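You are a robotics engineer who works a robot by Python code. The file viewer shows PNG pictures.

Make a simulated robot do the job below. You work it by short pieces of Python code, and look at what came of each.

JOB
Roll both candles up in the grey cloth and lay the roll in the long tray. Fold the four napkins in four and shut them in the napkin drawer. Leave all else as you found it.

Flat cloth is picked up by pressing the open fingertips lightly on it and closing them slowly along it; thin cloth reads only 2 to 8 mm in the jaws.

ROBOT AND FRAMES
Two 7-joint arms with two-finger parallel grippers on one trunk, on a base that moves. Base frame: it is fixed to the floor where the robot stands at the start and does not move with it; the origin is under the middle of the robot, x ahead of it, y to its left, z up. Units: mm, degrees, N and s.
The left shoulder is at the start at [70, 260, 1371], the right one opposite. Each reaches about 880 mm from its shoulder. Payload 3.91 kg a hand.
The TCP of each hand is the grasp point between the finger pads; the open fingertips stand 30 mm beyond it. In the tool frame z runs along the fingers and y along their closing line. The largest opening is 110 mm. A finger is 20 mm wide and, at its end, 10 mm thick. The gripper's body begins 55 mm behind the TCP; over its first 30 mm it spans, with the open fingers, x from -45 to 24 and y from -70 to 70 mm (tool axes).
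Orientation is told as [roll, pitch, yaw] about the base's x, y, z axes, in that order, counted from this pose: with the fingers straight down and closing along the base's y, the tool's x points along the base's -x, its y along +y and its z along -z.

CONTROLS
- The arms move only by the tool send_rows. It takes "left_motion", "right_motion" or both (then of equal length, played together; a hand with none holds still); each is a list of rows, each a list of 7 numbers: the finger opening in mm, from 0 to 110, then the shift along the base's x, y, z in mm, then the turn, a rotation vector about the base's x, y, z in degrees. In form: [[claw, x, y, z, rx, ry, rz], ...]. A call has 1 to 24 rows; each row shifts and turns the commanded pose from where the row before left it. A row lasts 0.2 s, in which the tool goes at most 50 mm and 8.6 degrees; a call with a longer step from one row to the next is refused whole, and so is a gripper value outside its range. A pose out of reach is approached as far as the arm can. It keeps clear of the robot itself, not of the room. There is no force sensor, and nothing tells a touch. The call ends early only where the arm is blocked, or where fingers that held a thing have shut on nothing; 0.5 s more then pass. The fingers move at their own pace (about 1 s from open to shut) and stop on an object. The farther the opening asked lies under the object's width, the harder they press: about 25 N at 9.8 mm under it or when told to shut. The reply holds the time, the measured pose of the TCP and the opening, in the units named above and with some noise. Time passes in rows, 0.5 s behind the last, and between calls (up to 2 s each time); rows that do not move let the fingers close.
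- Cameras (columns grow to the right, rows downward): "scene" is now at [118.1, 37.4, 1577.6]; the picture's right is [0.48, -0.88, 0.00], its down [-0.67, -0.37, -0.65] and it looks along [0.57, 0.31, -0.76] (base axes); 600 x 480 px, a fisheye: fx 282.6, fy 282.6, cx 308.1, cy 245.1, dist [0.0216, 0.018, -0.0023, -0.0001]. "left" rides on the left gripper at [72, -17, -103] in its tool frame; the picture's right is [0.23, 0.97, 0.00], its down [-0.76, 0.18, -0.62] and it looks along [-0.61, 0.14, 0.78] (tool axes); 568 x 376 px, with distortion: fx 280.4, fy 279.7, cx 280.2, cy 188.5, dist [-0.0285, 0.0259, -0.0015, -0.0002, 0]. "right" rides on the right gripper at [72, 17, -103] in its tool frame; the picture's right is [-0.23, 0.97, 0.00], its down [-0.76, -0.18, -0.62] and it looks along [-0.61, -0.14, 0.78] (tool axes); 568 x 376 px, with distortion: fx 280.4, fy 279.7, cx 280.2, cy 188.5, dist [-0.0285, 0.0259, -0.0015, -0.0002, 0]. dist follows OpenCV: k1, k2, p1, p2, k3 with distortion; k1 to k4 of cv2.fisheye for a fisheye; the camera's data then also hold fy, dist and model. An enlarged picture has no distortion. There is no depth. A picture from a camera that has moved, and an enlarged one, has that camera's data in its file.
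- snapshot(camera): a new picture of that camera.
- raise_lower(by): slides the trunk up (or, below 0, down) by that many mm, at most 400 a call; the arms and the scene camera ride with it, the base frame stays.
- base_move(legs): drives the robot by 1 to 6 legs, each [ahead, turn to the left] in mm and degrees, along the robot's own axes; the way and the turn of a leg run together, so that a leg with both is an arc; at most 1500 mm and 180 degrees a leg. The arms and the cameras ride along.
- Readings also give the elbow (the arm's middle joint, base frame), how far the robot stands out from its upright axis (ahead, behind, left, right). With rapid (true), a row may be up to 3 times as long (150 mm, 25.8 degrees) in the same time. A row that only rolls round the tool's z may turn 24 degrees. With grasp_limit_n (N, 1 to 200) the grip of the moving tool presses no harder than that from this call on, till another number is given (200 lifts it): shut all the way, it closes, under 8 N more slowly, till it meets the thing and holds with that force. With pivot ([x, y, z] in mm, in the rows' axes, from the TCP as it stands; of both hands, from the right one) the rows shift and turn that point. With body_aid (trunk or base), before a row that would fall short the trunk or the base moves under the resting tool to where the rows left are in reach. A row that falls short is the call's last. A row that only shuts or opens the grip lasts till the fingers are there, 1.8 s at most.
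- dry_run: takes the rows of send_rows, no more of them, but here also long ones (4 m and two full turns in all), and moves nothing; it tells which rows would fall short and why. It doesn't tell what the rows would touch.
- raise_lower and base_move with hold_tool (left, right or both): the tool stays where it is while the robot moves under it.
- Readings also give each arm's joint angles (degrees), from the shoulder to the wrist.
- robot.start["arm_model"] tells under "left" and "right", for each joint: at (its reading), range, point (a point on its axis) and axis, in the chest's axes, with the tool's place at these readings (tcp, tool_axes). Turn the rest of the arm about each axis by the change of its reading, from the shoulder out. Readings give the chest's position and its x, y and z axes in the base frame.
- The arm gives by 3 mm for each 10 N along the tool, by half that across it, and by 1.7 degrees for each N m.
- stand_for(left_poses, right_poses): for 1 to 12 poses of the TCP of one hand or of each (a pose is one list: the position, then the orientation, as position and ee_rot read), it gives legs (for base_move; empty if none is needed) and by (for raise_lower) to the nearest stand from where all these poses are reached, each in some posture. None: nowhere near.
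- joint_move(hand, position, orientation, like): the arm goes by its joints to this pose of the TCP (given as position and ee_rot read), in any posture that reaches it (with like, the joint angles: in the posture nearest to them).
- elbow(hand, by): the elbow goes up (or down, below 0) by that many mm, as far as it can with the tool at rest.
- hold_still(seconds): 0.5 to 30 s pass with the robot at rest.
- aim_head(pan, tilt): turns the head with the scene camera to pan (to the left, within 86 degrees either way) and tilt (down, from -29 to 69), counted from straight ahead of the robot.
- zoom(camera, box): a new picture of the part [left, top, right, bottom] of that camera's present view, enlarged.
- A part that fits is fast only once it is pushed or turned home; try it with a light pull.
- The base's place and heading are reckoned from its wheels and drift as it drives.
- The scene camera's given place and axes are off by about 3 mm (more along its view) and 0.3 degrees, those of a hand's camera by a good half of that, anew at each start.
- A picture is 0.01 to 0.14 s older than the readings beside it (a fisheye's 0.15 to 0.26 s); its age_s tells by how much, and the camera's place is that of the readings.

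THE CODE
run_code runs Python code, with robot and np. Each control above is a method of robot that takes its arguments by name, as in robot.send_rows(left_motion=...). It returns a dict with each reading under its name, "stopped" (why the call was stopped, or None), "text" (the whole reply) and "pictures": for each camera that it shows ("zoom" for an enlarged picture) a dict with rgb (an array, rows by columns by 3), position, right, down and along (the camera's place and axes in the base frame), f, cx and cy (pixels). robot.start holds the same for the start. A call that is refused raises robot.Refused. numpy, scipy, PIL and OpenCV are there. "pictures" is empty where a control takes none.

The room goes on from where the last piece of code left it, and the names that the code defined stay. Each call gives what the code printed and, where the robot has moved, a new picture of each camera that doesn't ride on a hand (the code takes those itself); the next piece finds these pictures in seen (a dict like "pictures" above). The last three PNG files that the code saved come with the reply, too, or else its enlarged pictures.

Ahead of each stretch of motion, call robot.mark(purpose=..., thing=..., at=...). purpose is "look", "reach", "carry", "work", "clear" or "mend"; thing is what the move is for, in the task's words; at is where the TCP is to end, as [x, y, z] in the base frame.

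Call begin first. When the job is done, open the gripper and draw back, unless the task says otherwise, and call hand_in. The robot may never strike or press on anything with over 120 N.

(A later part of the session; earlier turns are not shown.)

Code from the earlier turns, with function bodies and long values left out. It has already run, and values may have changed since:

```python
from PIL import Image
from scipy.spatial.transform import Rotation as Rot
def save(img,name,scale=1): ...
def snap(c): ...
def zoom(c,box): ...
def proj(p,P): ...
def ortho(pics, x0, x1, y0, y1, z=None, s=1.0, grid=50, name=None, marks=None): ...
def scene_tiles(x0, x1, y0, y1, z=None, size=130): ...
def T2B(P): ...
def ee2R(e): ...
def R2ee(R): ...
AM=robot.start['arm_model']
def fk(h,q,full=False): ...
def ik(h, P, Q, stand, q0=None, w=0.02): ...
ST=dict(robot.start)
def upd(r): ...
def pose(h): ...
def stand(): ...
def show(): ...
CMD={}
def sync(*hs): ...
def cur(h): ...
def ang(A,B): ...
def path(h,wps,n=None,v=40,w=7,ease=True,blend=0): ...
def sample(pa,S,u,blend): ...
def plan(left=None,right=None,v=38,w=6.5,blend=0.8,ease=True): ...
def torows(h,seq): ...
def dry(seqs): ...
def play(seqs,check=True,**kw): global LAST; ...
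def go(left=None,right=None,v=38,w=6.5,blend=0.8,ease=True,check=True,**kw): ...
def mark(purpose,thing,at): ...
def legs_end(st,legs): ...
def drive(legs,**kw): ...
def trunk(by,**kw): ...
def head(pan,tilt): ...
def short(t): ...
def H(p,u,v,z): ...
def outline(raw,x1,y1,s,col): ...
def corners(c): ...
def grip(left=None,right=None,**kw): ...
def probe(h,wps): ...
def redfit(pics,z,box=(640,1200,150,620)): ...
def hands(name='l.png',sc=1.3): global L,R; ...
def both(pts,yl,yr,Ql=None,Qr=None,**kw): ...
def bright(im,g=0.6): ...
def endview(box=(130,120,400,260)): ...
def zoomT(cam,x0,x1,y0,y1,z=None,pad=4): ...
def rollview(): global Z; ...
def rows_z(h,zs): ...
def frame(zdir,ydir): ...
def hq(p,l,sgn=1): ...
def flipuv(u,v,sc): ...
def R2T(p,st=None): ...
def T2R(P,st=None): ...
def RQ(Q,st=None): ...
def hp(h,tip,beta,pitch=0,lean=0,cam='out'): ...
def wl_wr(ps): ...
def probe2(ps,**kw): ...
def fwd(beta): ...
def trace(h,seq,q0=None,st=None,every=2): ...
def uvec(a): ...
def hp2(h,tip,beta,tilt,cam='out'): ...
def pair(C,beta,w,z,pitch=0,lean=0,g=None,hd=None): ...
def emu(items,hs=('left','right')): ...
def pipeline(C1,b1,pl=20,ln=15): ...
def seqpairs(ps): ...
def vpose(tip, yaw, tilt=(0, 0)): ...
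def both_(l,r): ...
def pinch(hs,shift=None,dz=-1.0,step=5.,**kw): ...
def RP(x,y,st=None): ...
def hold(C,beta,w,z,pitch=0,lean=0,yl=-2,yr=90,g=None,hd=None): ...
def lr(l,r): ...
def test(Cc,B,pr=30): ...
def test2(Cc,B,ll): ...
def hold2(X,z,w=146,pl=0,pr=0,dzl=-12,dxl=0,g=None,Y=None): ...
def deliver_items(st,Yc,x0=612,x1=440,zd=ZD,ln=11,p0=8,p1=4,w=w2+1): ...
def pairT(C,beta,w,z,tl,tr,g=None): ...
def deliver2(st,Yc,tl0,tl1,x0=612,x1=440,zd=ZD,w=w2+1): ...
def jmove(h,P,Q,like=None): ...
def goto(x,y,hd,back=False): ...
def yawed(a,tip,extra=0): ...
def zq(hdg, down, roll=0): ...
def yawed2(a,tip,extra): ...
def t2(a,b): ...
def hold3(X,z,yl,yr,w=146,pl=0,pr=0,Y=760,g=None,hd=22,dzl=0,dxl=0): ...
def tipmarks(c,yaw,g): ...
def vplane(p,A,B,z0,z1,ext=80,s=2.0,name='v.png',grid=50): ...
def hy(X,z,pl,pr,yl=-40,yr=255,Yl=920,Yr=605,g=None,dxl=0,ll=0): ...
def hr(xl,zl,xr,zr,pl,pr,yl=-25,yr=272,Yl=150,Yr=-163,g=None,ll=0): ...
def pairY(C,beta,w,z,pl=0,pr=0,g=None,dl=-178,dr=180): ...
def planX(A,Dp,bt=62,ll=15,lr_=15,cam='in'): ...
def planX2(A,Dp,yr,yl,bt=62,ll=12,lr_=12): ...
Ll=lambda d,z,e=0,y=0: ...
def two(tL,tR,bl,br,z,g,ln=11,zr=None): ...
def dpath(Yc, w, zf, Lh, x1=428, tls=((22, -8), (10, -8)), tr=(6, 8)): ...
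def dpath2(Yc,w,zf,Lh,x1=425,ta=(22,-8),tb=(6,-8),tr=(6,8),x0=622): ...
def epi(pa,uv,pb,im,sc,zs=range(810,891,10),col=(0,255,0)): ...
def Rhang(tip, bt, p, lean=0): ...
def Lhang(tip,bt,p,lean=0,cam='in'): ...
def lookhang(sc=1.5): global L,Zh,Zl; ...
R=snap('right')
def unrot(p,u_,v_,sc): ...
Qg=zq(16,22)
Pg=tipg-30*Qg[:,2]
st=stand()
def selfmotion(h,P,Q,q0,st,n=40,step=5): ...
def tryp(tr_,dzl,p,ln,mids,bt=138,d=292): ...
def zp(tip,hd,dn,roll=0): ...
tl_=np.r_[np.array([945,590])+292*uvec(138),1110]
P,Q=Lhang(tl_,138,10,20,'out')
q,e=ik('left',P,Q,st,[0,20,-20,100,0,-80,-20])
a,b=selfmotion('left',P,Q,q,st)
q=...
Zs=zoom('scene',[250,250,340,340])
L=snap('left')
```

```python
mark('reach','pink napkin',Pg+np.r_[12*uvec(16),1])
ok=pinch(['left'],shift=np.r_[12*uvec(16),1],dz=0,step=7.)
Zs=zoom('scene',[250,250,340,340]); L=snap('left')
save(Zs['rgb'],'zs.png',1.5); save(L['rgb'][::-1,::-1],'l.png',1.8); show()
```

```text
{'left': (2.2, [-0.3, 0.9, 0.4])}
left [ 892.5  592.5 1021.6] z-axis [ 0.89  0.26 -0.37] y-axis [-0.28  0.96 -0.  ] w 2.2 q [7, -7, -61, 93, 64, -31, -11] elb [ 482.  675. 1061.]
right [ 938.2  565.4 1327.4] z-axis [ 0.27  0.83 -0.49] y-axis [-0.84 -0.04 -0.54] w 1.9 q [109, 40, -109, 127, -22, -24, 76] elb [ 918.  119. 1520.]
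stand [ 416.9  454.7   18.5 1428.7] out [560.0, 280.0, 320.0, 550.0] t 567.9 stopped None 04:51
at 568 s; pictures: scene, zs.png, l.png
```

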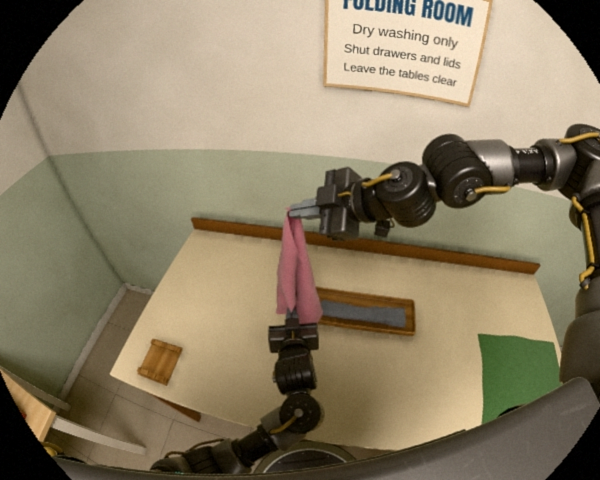

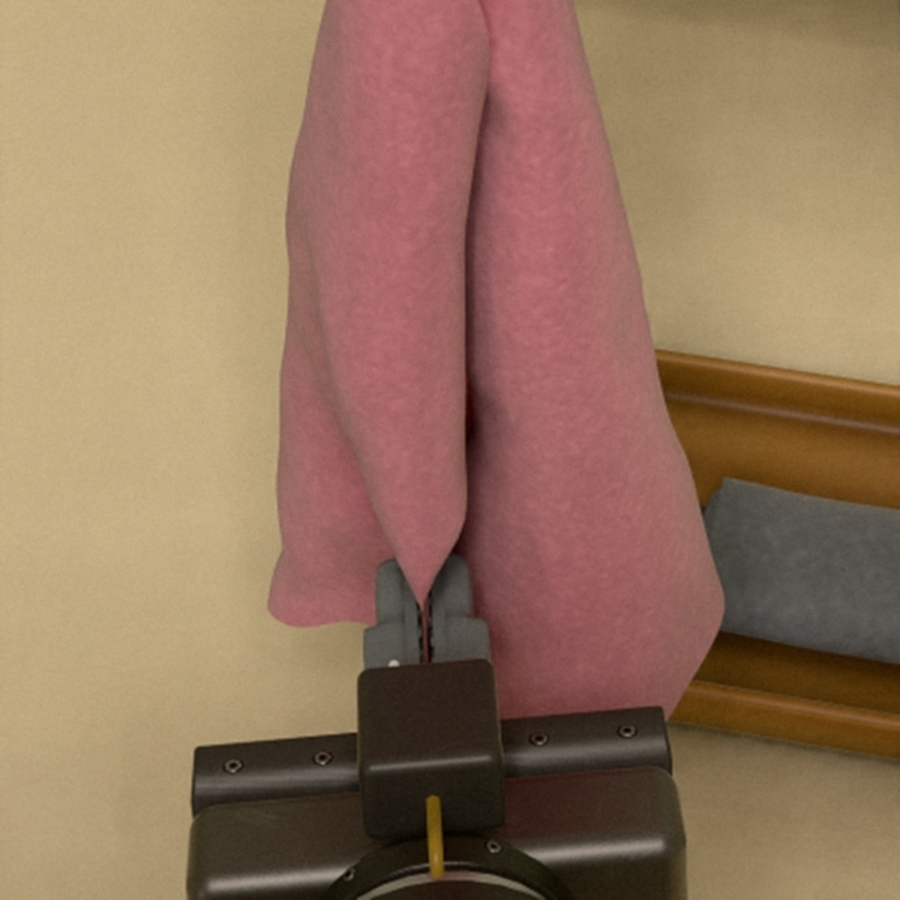

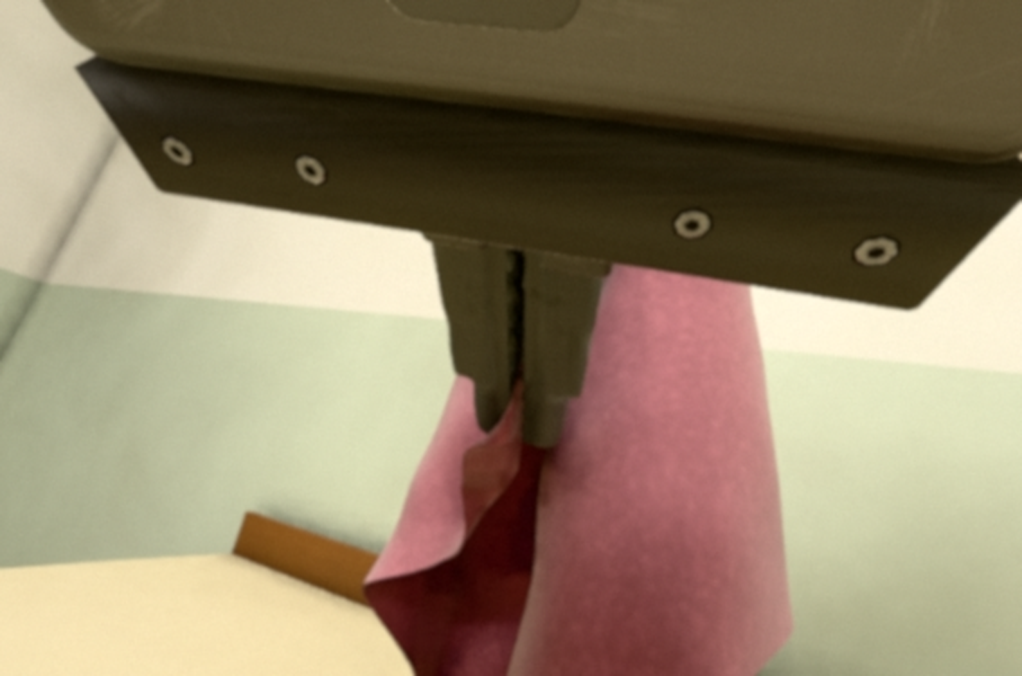

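```python
bt=138
tr_=np.array([975,610,1175.]); tl_=np.r_[tr_[:2]+290*uvec(bt),1112]
Rend=Rhang(tr_,bt,0,15); Lend=Lhang(tl_,bt,0,25,'out')
from scipy.spatial.transform import Slerp
def qmix(A,B,k): return Slerp([0,1],Rot.from_matrix([A,B]))(k).as_matrix()
def tp(tip,Q): return (np.array(tip,float)-30*Q[:,2],Q)
Rmid=tp([960,598,1240],qmix(cur('right')[1],Rend[1],.45))
ps=[lr(zp([865,745,1022],0,30),Rmid),lr(Lend,Rend)]
print(probe2(ps))
pl=plan(**wl_wr(ps),v=32)
def tipdist(pl): return [round(float(np.linalg.norm((a[0]+30*a[1][:,2])-(b[0]+30*b[1][:,2])))) for a,b in zip(pl['left'],pl['right'])]
print(tipdist(pl))
```

```text
OK
[298, 288, 281, 277, 275, 276, 276, 273, 269, 268, 268, 271, 276, 283, 292, 297]
at 568 s; pictures: scene
```

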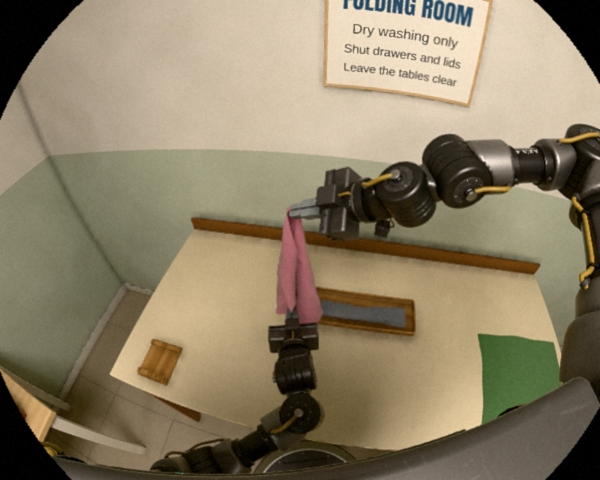

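```python
mark('work','pink napkin',Lend[0])
play(pl)
S=snap('scene')
uv=proj(S,T2B([tl_,tr_,[tl_[0],tl_[1],800],[tr_[0],tr_[1],800]])); c=(uv.min(0)+uv.max(0))/2; r_=(uv.max(0)-uv.min(0)).max()/2+20
Zh=zoom('scene',[c[0]-r_,c[1]-r_,c[0]+r_,c[1]+r_]); save(Zh['rgb'],'zs.png',1.6)
hands('l.png',1.4); show()
```

```text
left [ 750.7  813.3 1138.7] z-axis [ 0.31 -0.28 -0.91] y-axis [ 0.67  0.74 -0.  ] w 2.2 q [68, 54, -70, 131, -75, -14, 100] elb [ 526. 1072. 1346.]
right [ 982.2  605.6 1205.1] z-axis [-0.19  0.17 -0.97] y-axis [-0.72  0.65  0.26] w 1.9 q [106, 5, -117, 73, -59, 34, 134] elb [ 917.  345. 1520.]
stand [ 416.7  454.9   18.5 1429.1] out [660.0, 280.0, 620.0, 340.0] t 572.3 stopped None 04:52
at 573 s; pictures: scene, zs.png, l.png
```

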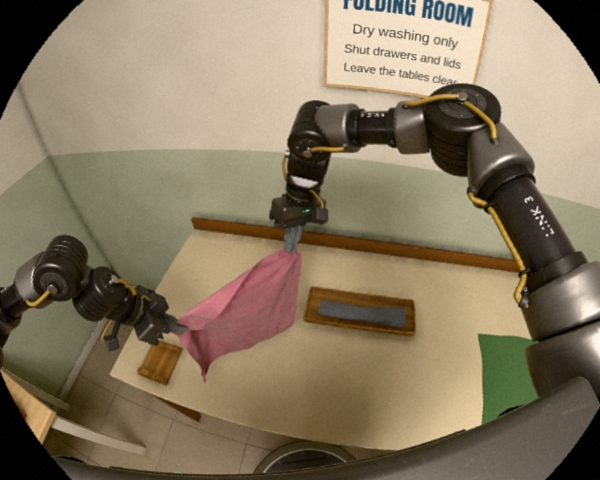

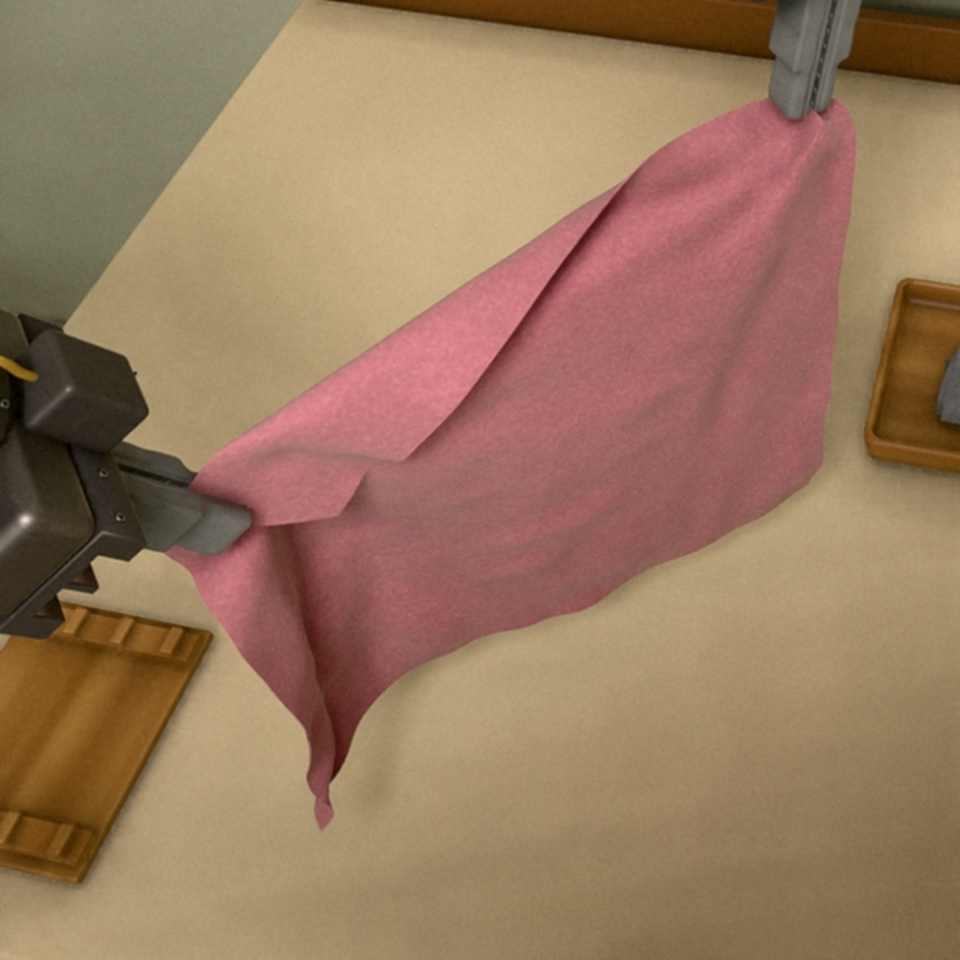

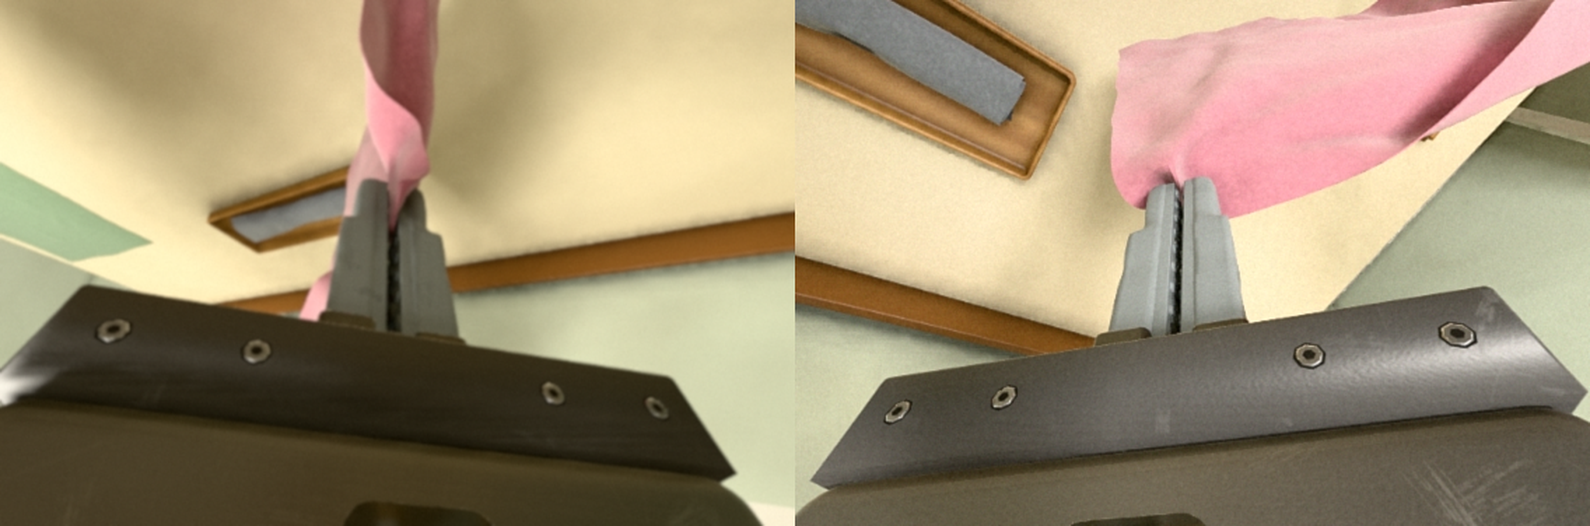

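```python
im=vplane(Zh,tl_,tr_,780,1220,ext=80,s=2.0,name='v.png')
Zf=zoom('scene',[170,290,250,390]); save(bright(Zf['rgb'],.85),'zf.png',1.5)
Zq=zoom('left',[200,0,380,170]); save(Zq['rgb'],'zq.png',1.5)
```

```text
at 574 s; pictures: v.png, zf.png, zq.png
```

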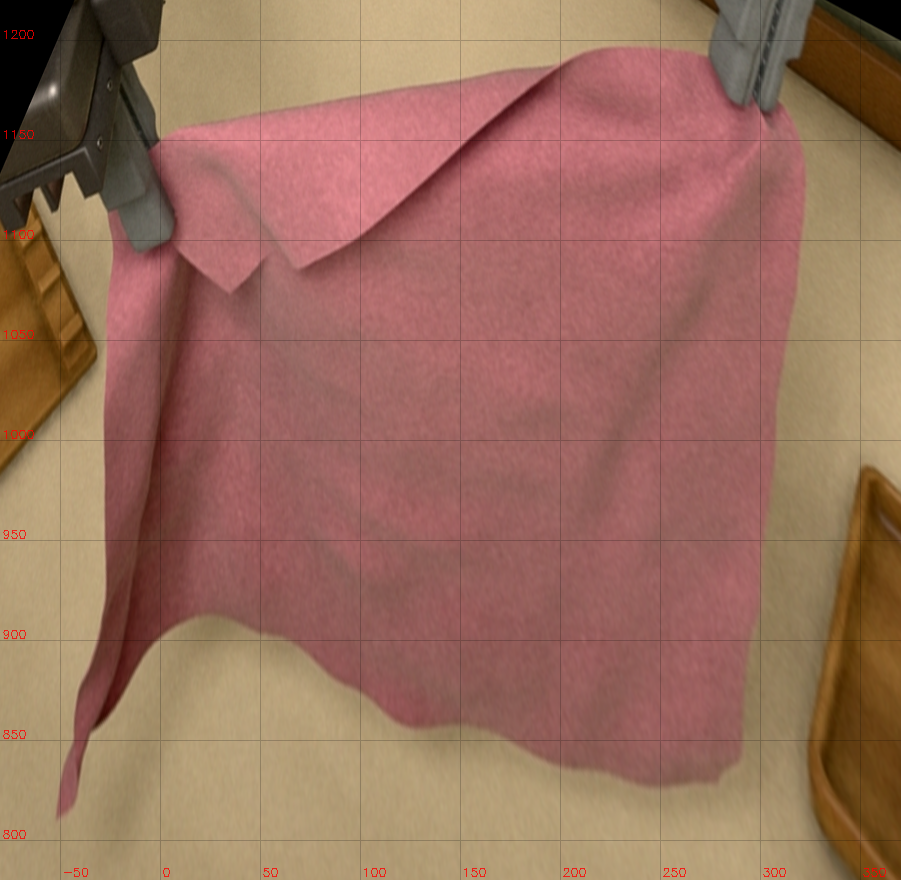

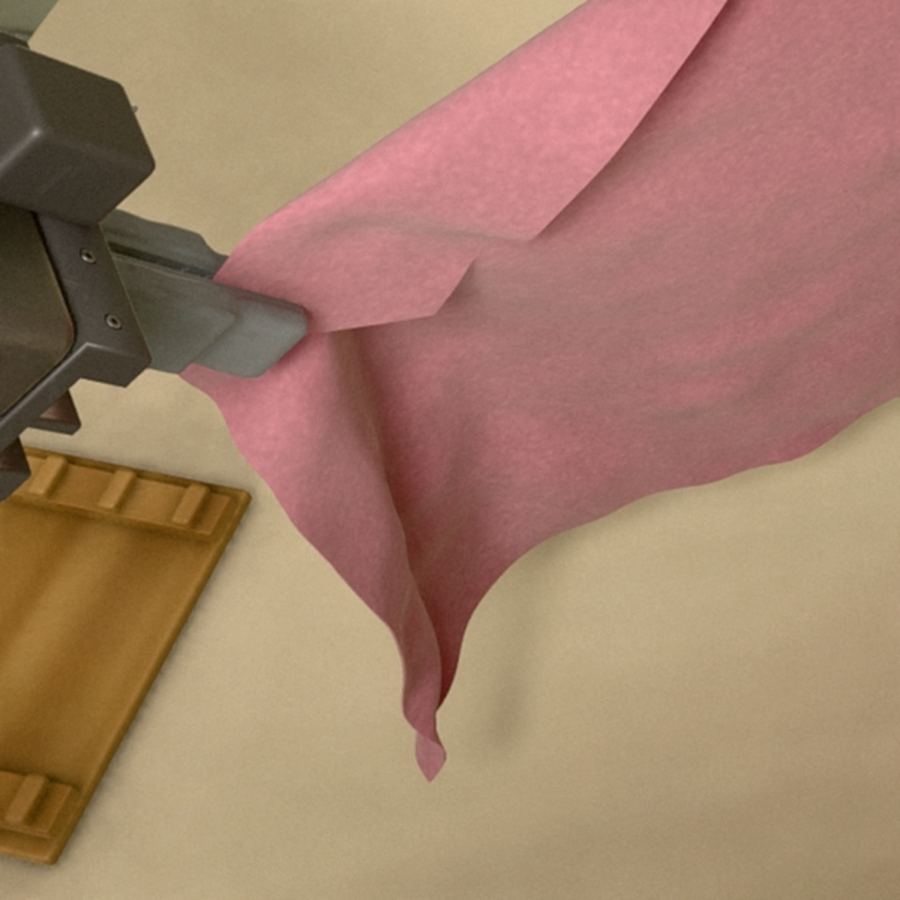

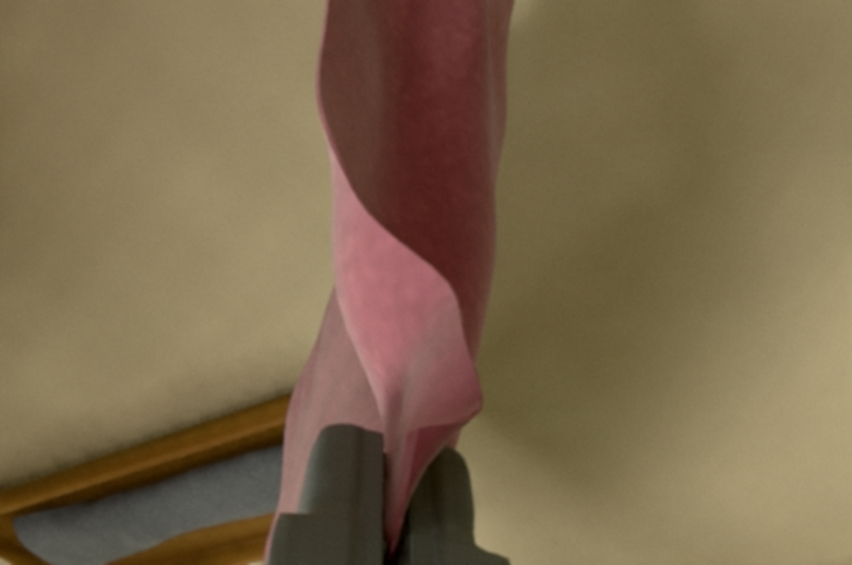

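```python
st=stand(); stN=(st[0],st[1],33.,st[3])
bt=122; u=uvec(bt); f=fwd(bt)
C=np.array([900,770.])
far=C+172*f
def laypose(sl,zl,sr,zr,pl_,pr_,lnl=-5,lnr=5):
    tl=np.r_[far+164*u-sl*f,zl]; tr=np.r_[far-124*u-sr*f,zr]
    return lr(Lhang(tl,bt,pl_,lnl,'out'),Rhang(tr,bt,pr_,lnr))
P0=laypose(-20,1066,-20,1156,25,25)
LAY=[laypose(0,1030,0,1120,25,25),laypose(75,975,75,1065,25,28),laypose(205,840,205,930,30,32),laypose(255,811,275,870,35,35),laypose(262,809,352,810,35,40)]
print([ (p['left'][0].round().tolist(),p['right'][0].round().tolist()) for p in [P0]+LAY])
print(emu([(stN,p) for p in [P0]+LAY]))
pin=pairY(C,bt,155,801,0,0)
print(emu([(stN,p) for p in [P0]+LAY+[pin]]))
```

```text
[([967.0, 1002.0, 1093.0], [1119.0, 758.0, 1183.0]), ([950.0, 991.0, 1057.0], [1102.0, 747.0, 1147.0]), ([886.0, 952.0, 1002.0], [1037.0, 707.0, 1091.0]), ([774.0, 882.0, 866.0], [926.0, 637.0, 955.0]), ([729.0, 854.0, 835.0], [865.0, 599.0, 894.0]), ([723.0, 850.0, 833.0], [798.0, 557.0, 833.0])]
every row is in reach
every row is in reach
at 574 s; pictures: scene
```

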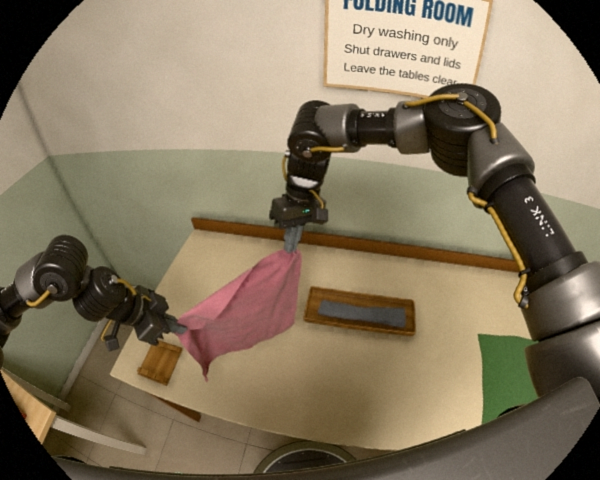

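```python
mark('carry','pink napkin',P0['left'][0])
drive([[0,14.5]],hold_tool='both')
CMD['left'][2]=0.; CMD['right'][2]=0.
show()
pl=plan(**wl_wr([P0]),v=32); print(tipdist(pl)); print(probe2([P0]+LAY))
play(pl)
def hangview(sc=1.6):
    global Zh
    tl=cur('left')[0]+30*cur('left')[1][:,2]; tr=cur('right')[0]+30*cur('right')[1][:,2]
    S=snap('scene')
    uv=proj(S,T2B([tl,tr,[tl[0],tl[1],790],[tr[0],tr[1],790]])); c=(uv.min(0)+uv.max(0))/2; r_=(uv.max(0)-uv.min(0)).max()/2+20
    Zh=zoom('scene',[c[0]-r_,c[1]-r_,c[0]+r_,c[1]+r_]); save(Zh['rgb'],'zs.png',sc)
    vplane(Zh,tl,tr,760,max(tl[2],tr[2])+40,ext=80,s=2.0,name='v.png')
hangview(); hands('l.png',1.4); show()
```

```text
left [ 750.8  813.2 1139. ] z-axis [ 0.31 -0.28 -0.91] y-axis [ 0.67  0.74 -0.  ] w 2.2 q [72, 34, -72, 116, -78, -12, 91] elb [ 496. 1040. 1333.]
right [ 982.   605.8 1204.9] z-axis [-0.19  0.17 -0.97] y-axis [-0.72  0.64  0.26] w 1.9 q [108, 28, -115, 93, -60, 24, 143] elb [ 982.  330. 1522.]
stand [ 416.7  455.    33.3 1428. ] out [620.0, 280.0, 520.0, 490.0] t 577.2 stopped None 09:05
[297, 296, 296, 296, 296, 297, 297, 298, 300, 301, 302]
OK
left [ 967.2 1002.6 1093. ] z-axis [ 0.31  0.3  -0.9 ] y-axis [0.78 0.47 0.42] w 2.2 q [85, 2, -105, 36, -59, -9, 35] elb [ 656.  905. 1386.]
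right [1118.8  758.  1183.1] z-axis [ 0.31  0.29 -0.9 ] y-axis [-0.55  0.83  0.08] w 1.9 q [100, 6, -121, 55, -52, 7, 147] elb [ 940.  470. 1477.]
stand [ 416.6  455.3   33.3 1427.5] out [790.0, 280.0, 320.0, 360.0] t 580.1 stopped None 09:06
at 582 s; pictures: scene, zs.png, v.png, l.png
```

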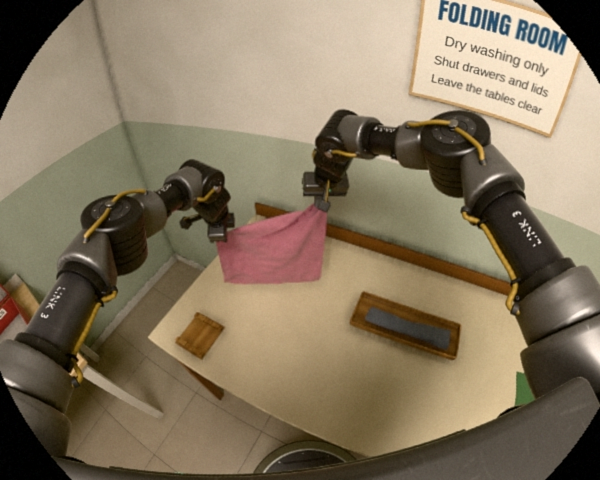

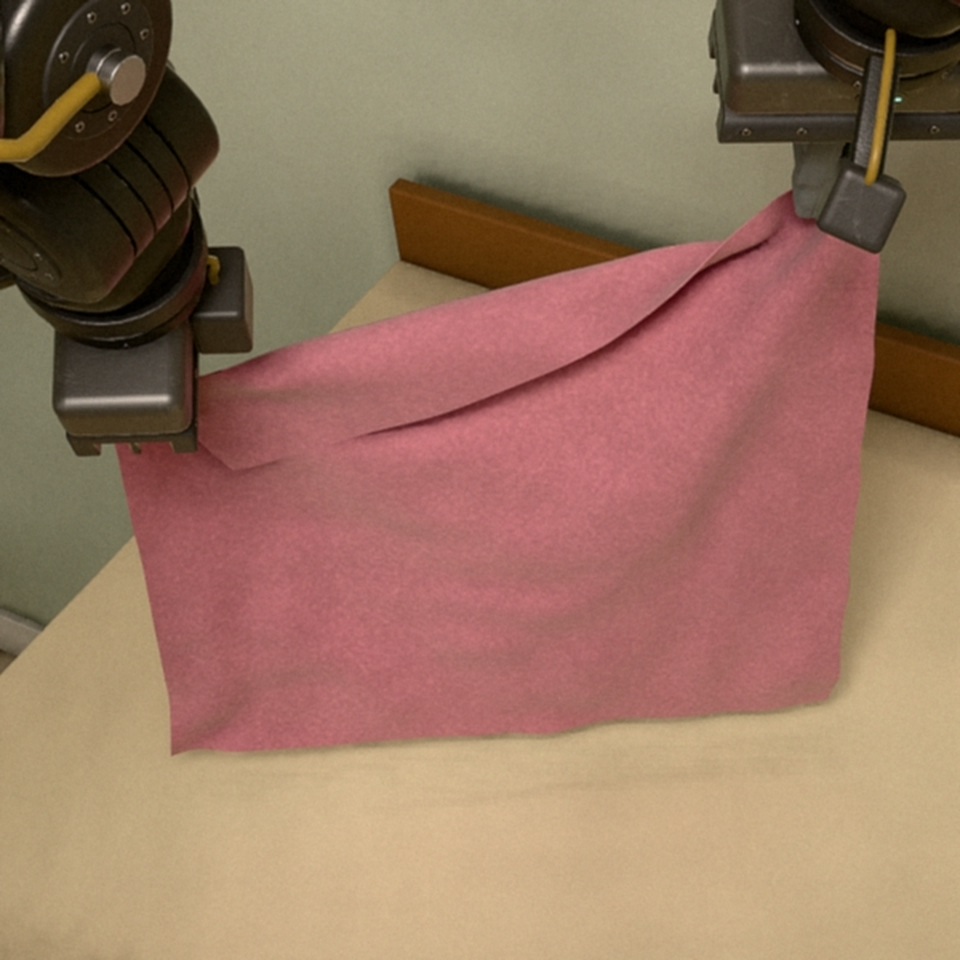

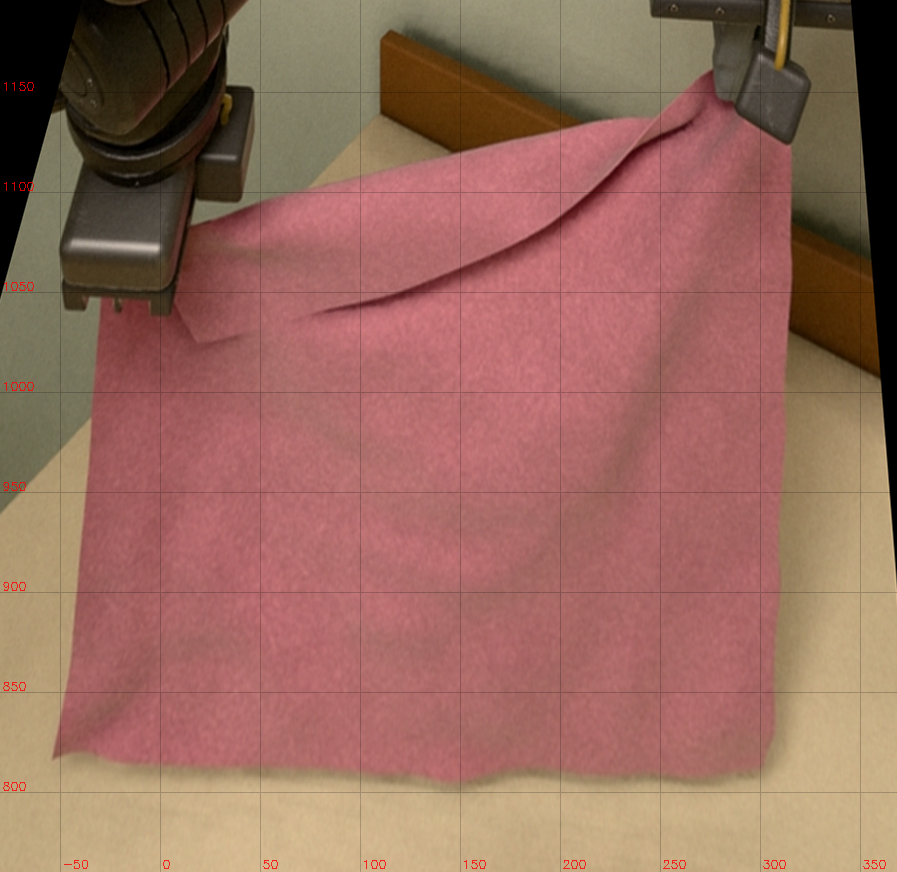

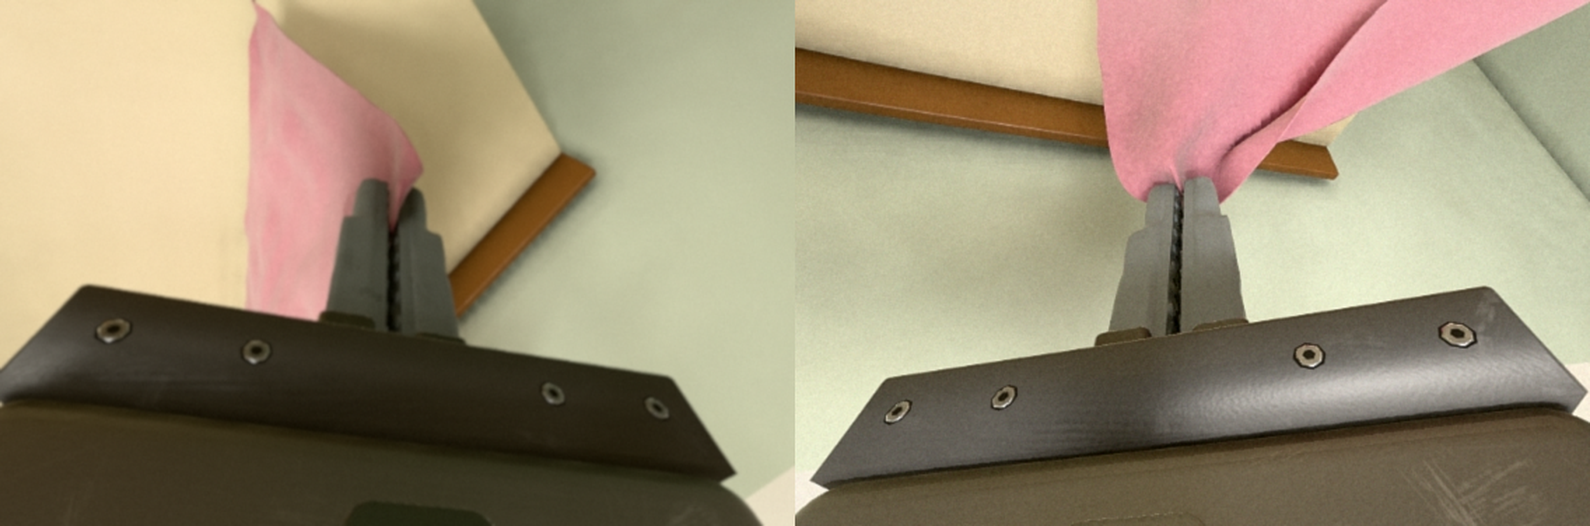

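```python
C=np.array([900,770.]); far=C+172*f-28*u
LAY=[laypose(-5,1062,-5,1152,25,25),laypose(50,1028,50,1118,25,26),laypose(195,868,195,958,30,32),laypose(258,812,278,872,35,35),laypose(266,809,358,810,35,40)]
print(probe2(LAY)); pl=plan(**wl_wr(LAY),v=26); print(tipdist(pl))
mark('work','pink napkin',LAY[-1]['left'][0])
play(pl)
T=scene_tiles(640,1160,500,1060); ortho(T,620,1180,480,1080,s=1.5,name='o.png'); hands('l.png',1.4); show()
```

```text
OK
[302, 302, 302, 302, 302, 302, 302, 302, 302, 302, 302, 302, 301, 300, 298, 297, 295, 294, 294, 296, 300, 302]
left [735.4 823.7 833.8] z-axis [ 0.44  0.37 -0.82] y-axis [0.71 0.41 0.57] w 2.2 q [58, 14, -124, 85, -29, -62, 57] elb [ 553.  933. 1213.]
right [807.2 530.2 834.1] z-axis [ 0.51  0.41 -0.76] y-axis [-0.55  0.83  0.08] w 1.9 q [52, 17, -148, 98, 41, -73, 107] elb [ 898.  342. 1181.]
stand [ 416.1  454.5   33.3 1428. ] out [500.0, 280.0, 400.0, 430.0] t 588.4 stopped None 09:06
at 588 s; pictures: scene, o.png, l.png
```

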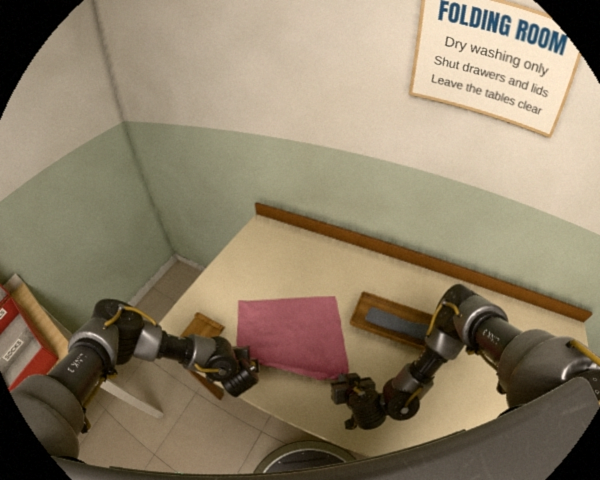

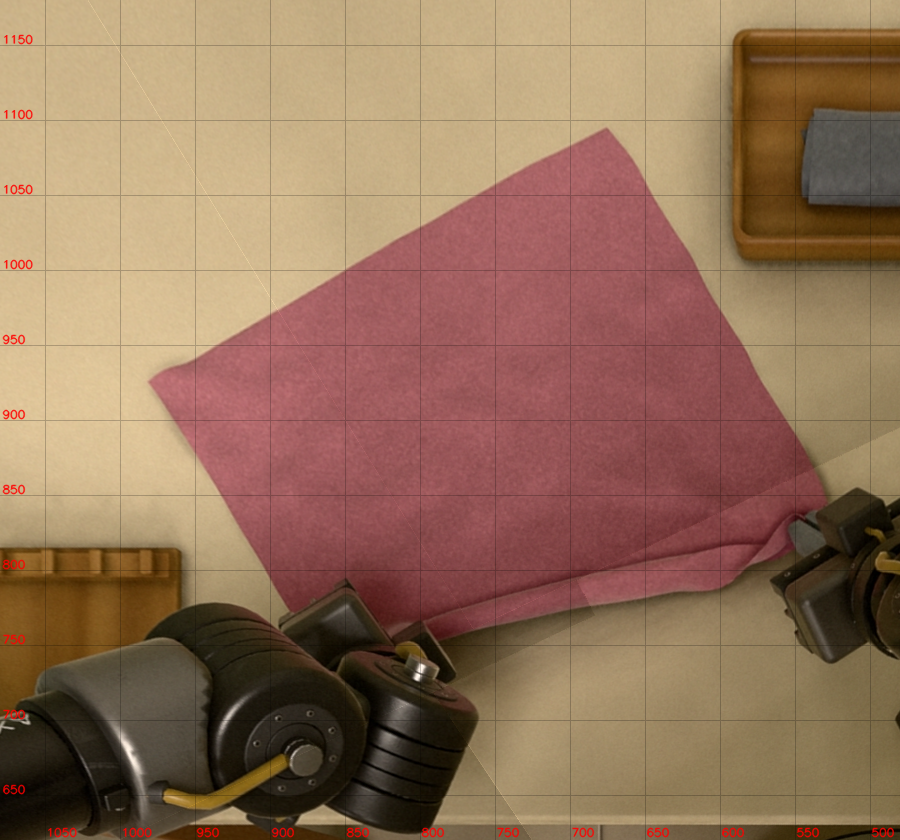

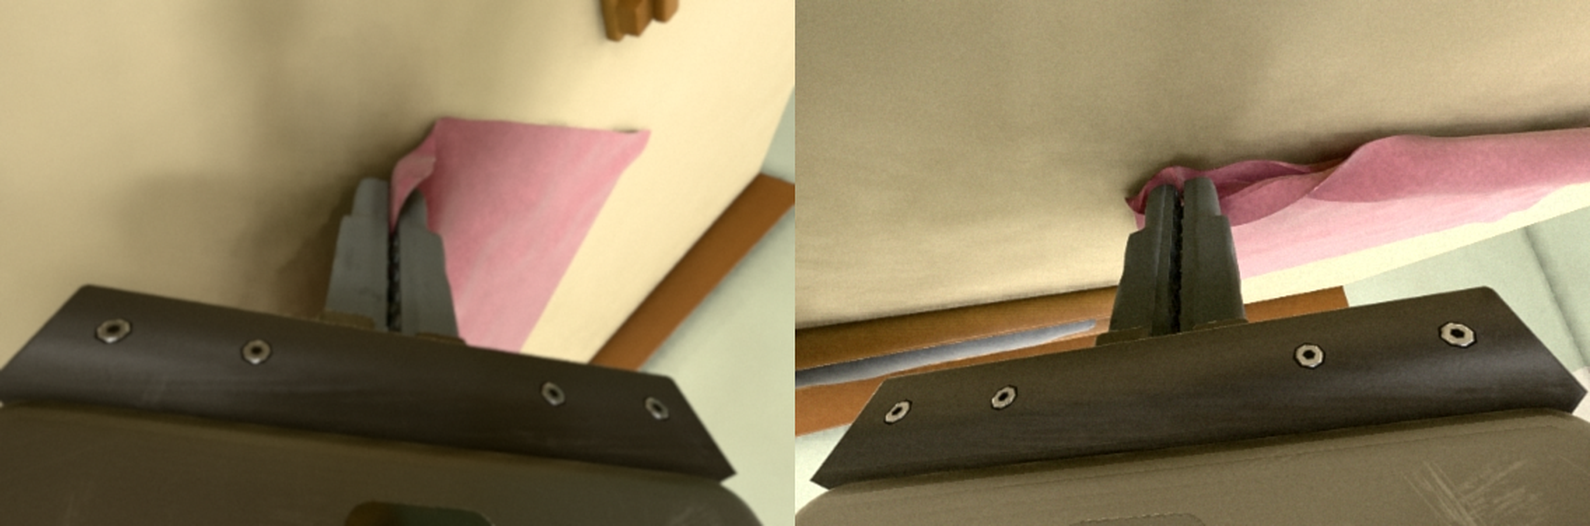

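```python
tL=np.array([791,878.]); tR=np.array([941,603.5]); bt=120.5; u=uvec(bt); f=fwd(bt)
Pl,Ql,_=cur('left'); Pr,Qr,_=cur('right')
up={'left':(Pl-35*Ql[:,2]+np.r_[-8*f,8],Ql,24.),'right':(Pr-35*Qr[:,2]+np.r_[-4*f,8],Qr,24.)}
def mid2(tL,tR,bt,z,g,pl_=0,pr_=0):
    return {'left':hp2('left',[*tL,z],bt,pl_*fwd(bt))+(g,),'right':hp2('right',[*tR,z],bt,pr_*fwd(bt))+(g,)}
hov=mid2(tL,tR,bt,850,38.); dn=mid2(tL,tR,bt,800,38.)
print(probe2([up,hov,dn]))
mark('clear','pink napkin',up['left'][0])
grip(left=24.,right=24.)
mark('reach','pink napkin',dn['left'][0])
go(**wl_wr([up,hov]),v=34,w=8)
T=scene_tiles(640,1160,500,1060); ortho(T,620,1180,480,1080,s=1.5,name='o.png',marks=tipmarks(tL,bt,38)+tipmarks(tR,bt,38))
hands('l.png',1.4)
a=ortho(L,680,900,760,980,s=2.5,grid=0); b=ortho(R,820,1040,490,710,s=2.5,grid=0)
ortho(L,680,900,760,980,s=3,name='a.png',grid=20,marks=tipmarks(tL,bt,38)); ortho(R,820,1040,490,710,s=3,name='b.png',grid=20,marks=tipmarks(tR,bt,38))
save(np.hstack([np.array(Image.open('a.png')),np.array(Image.open('b.png'))]),'ab.png')
import os; os.remove('a.png'); os.remove('b.png'); show()
```

```text
OK
left off by [4.7 2.  3.9]
left [791.3 878.5 880. ] z-axis [ 0.  0. -1.] y-axis [0.86 0.51 0.01] w 37.2 q [64, 11, -101, 56, -62, -13, 42] elb [ 591.  930. 1257.]
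right [940.2 603.2 879.9] z-axis [ 0. -0. -1.] y-axis [-0.86 -0.51  0.  ] w 38.0 q [68, 14, -113, 68, -56, -10, 58] elb [ 939.  410. 1278.]
stand [ 416.6  455.1   33.3 1428.7] out [620.0, 280.0, 380.0, 410.0] t 593.4 stopped None 09:07
at 593 s; pictures: scene, o.png, l.png, ab.png
```

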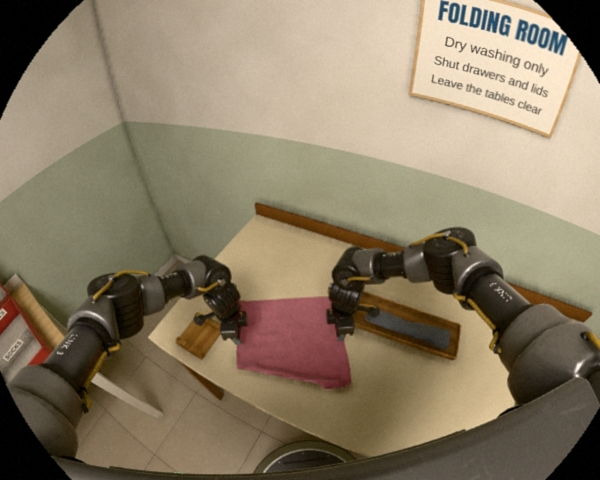

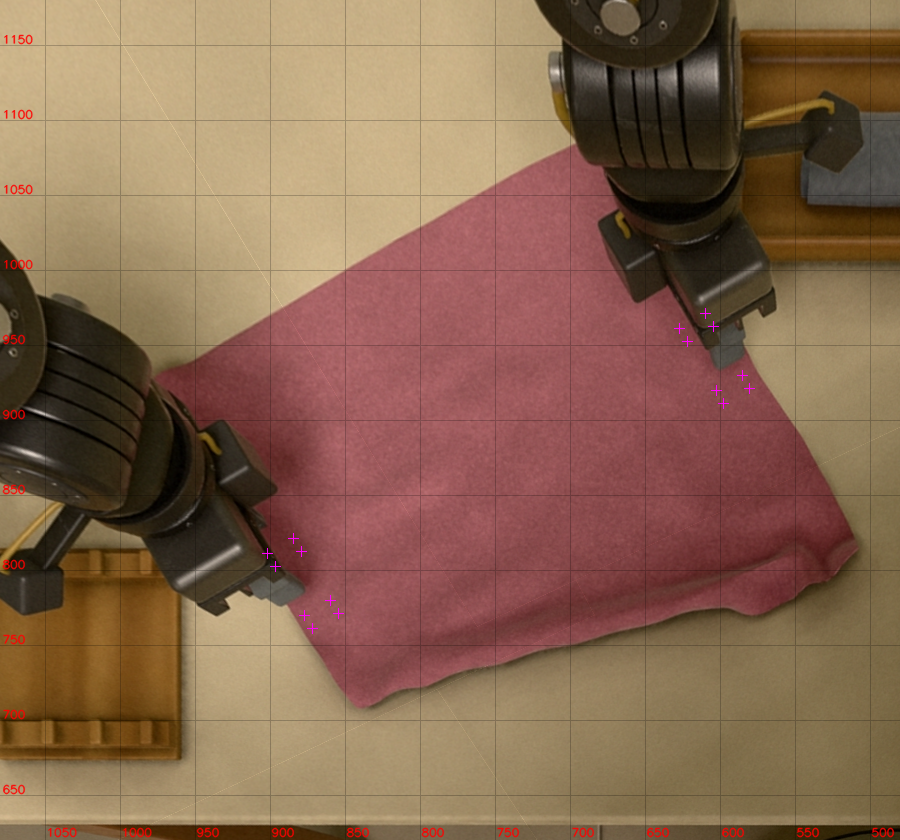

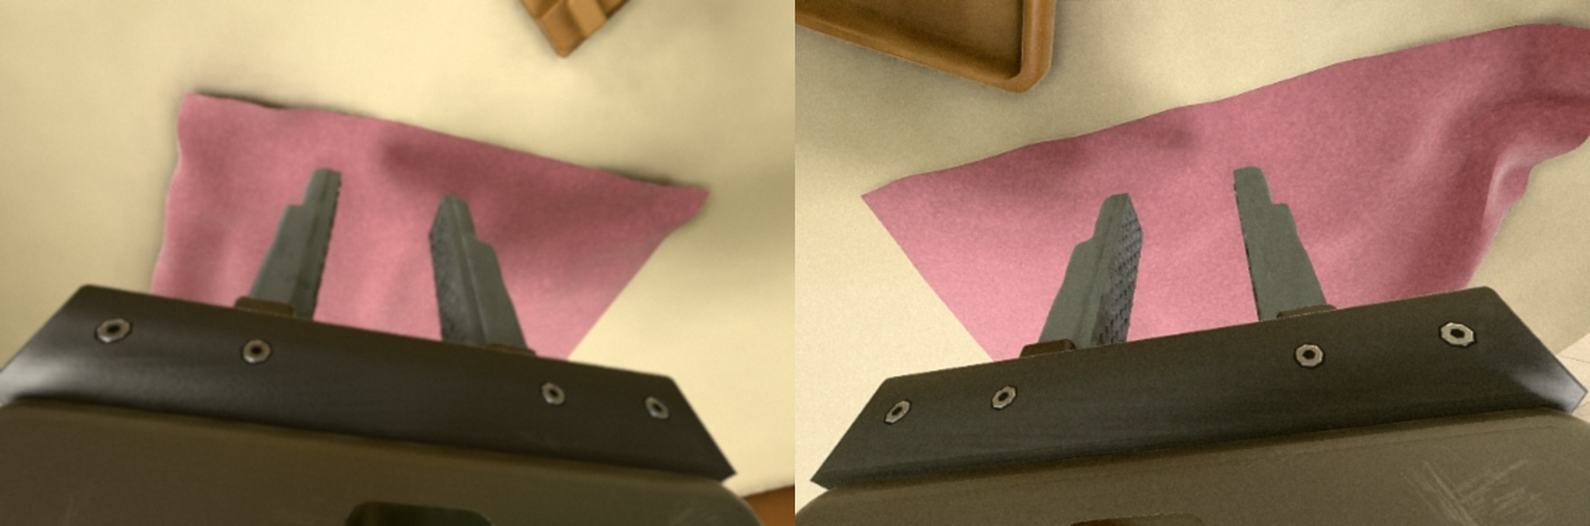

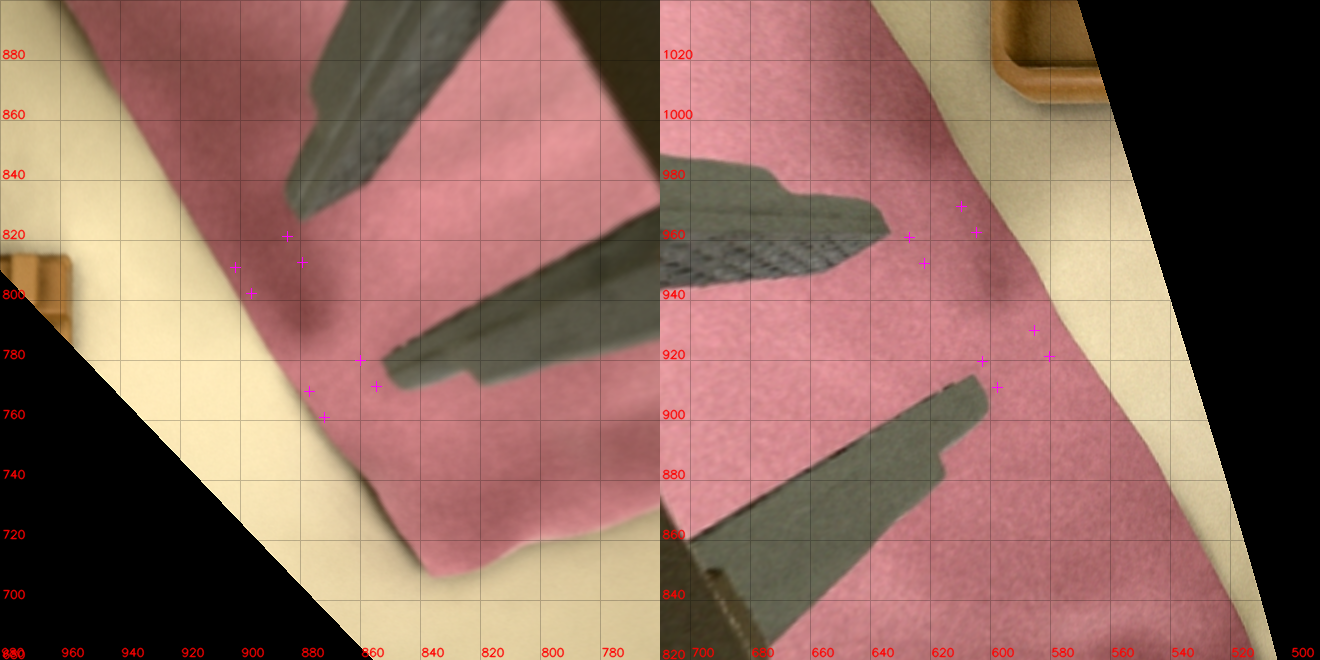

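```python
tL=np.array([791.5,877.]); tR=np.array([941,603.])
dn=mid2(tL,tR,bt,801.2,38.)
go(**wl_wr([dn]),v=22)
print({h:(pose(h)[0]-cur(h)[0]).round(1) for h in('left','right')})
ok=pinch(['left','right'],dz=-1.1)
hands('l.png',1.4); print(ok)
```

```text
{'left': array([0.3, 0.9, 0.3]), 'right': array([-0.7,  0.2,  0.4])}
{'left': (1.6, [0.2, 0.4, 1.2]), 'right': (2.3, [-1.1, -0.2, 1.3])}
True
at 612 s; pictures: scene, l.png
```

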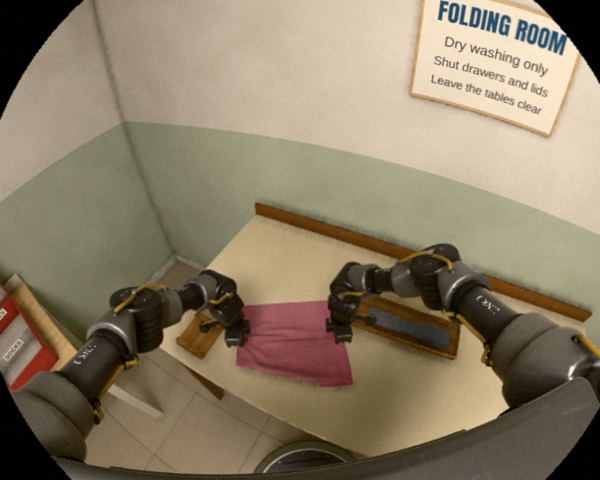

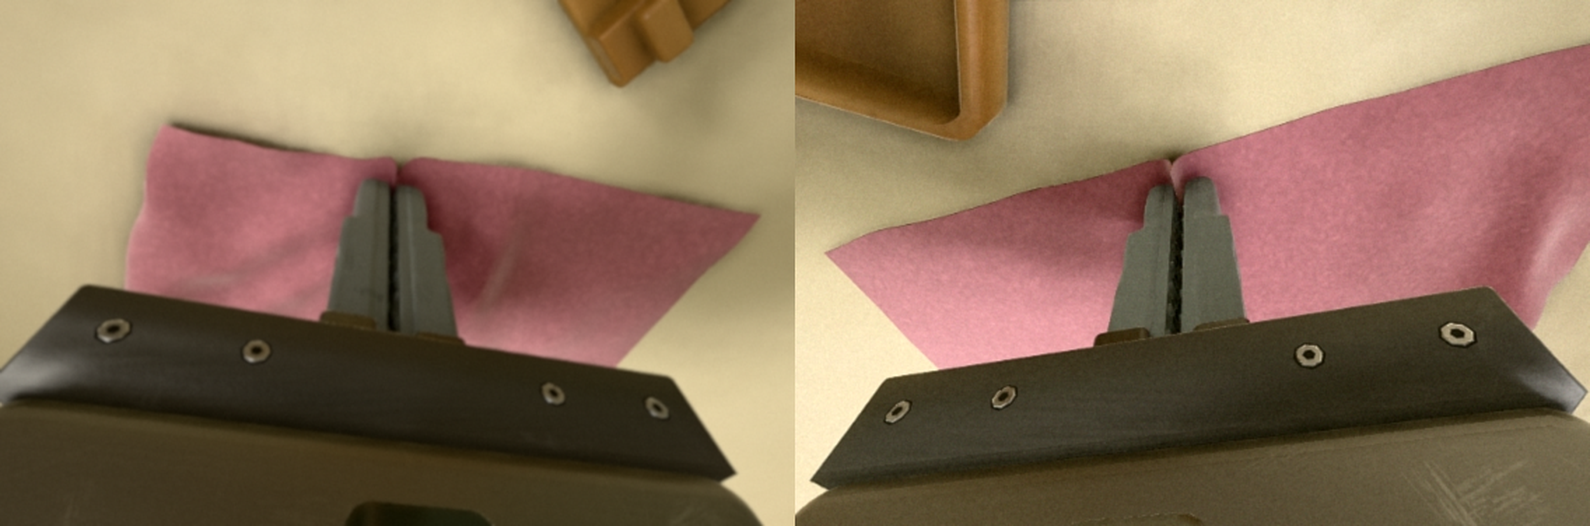

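```python
w=np.linalg.norm(tL-tR)/2; C0=(tL+tR)/2; print(w,C0)
def pp(C,beta,z,p=0,w_=None,g=None):
    w_=w if w_ is None else w_; C=np.array(C,float)
    return mid2(C+w_*uvec(beta),C-w_*uvec(beta),beta,z,g,p,p)
b2=93
UP=[pp(C0+4*f,bt,830),pp(C0+35*f,bt,965,5),pp([945,735],b2,1005,12)]
LAY=[pp([935,735],b2,975,12),pp([875,732],b2,935,15),pp([775,727],b2,830,22),pp([748,725.5],b2,811,25)]
sec=two([772,726],[905,733],183,183,801,38.)
print(probe2(UP+LAY)); print(probe2(UP+LAY+[pp([742,725],b2,880,20),two([772,726],[905,733],183,183,860,38.),sec]))
mark('work','pink napkin',UP[-1]['left'][0])
go(**wl_wr(UP),v=28)
hangview(); hands('l.png',1.4); show()
```

```text
156.06589153303165 [866.25 740.  ]
OK
right[911. 733. 830.] of 24  row 24 (row 24: joint 3 at its end (1 is at the shoulder); short by 45.0 mm and 0.0 degrees; the last pose is in reach with the trunk moved by -150.0 mm
left [ 931.6  890.5 1034.2] z-axis [ 0.2   0.01 -0.98] y-axis [0.98 0.05 0.2 ] w 1.6 q [80, 3, -102, 47, -63, -2, 15] elb [ 652.  904. 1359.]
right [ 946.5  578.1 1034.1] z-axis [ 0.21  0.01 -0.98] y-axis [-0.98 -0.05 -0.21] w 2.2 q [86, 22, -112, 102, -72, -20, 110] elb [ 981.  380. 1389.]
stand [ 417.   454.9   33.3 1428.6] out [720.0, 280.0, 330.0, 440.0] t 615.4 stopped None 09:10
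at 617 s; pictures: scene, zs.png, v.png, l.png
```

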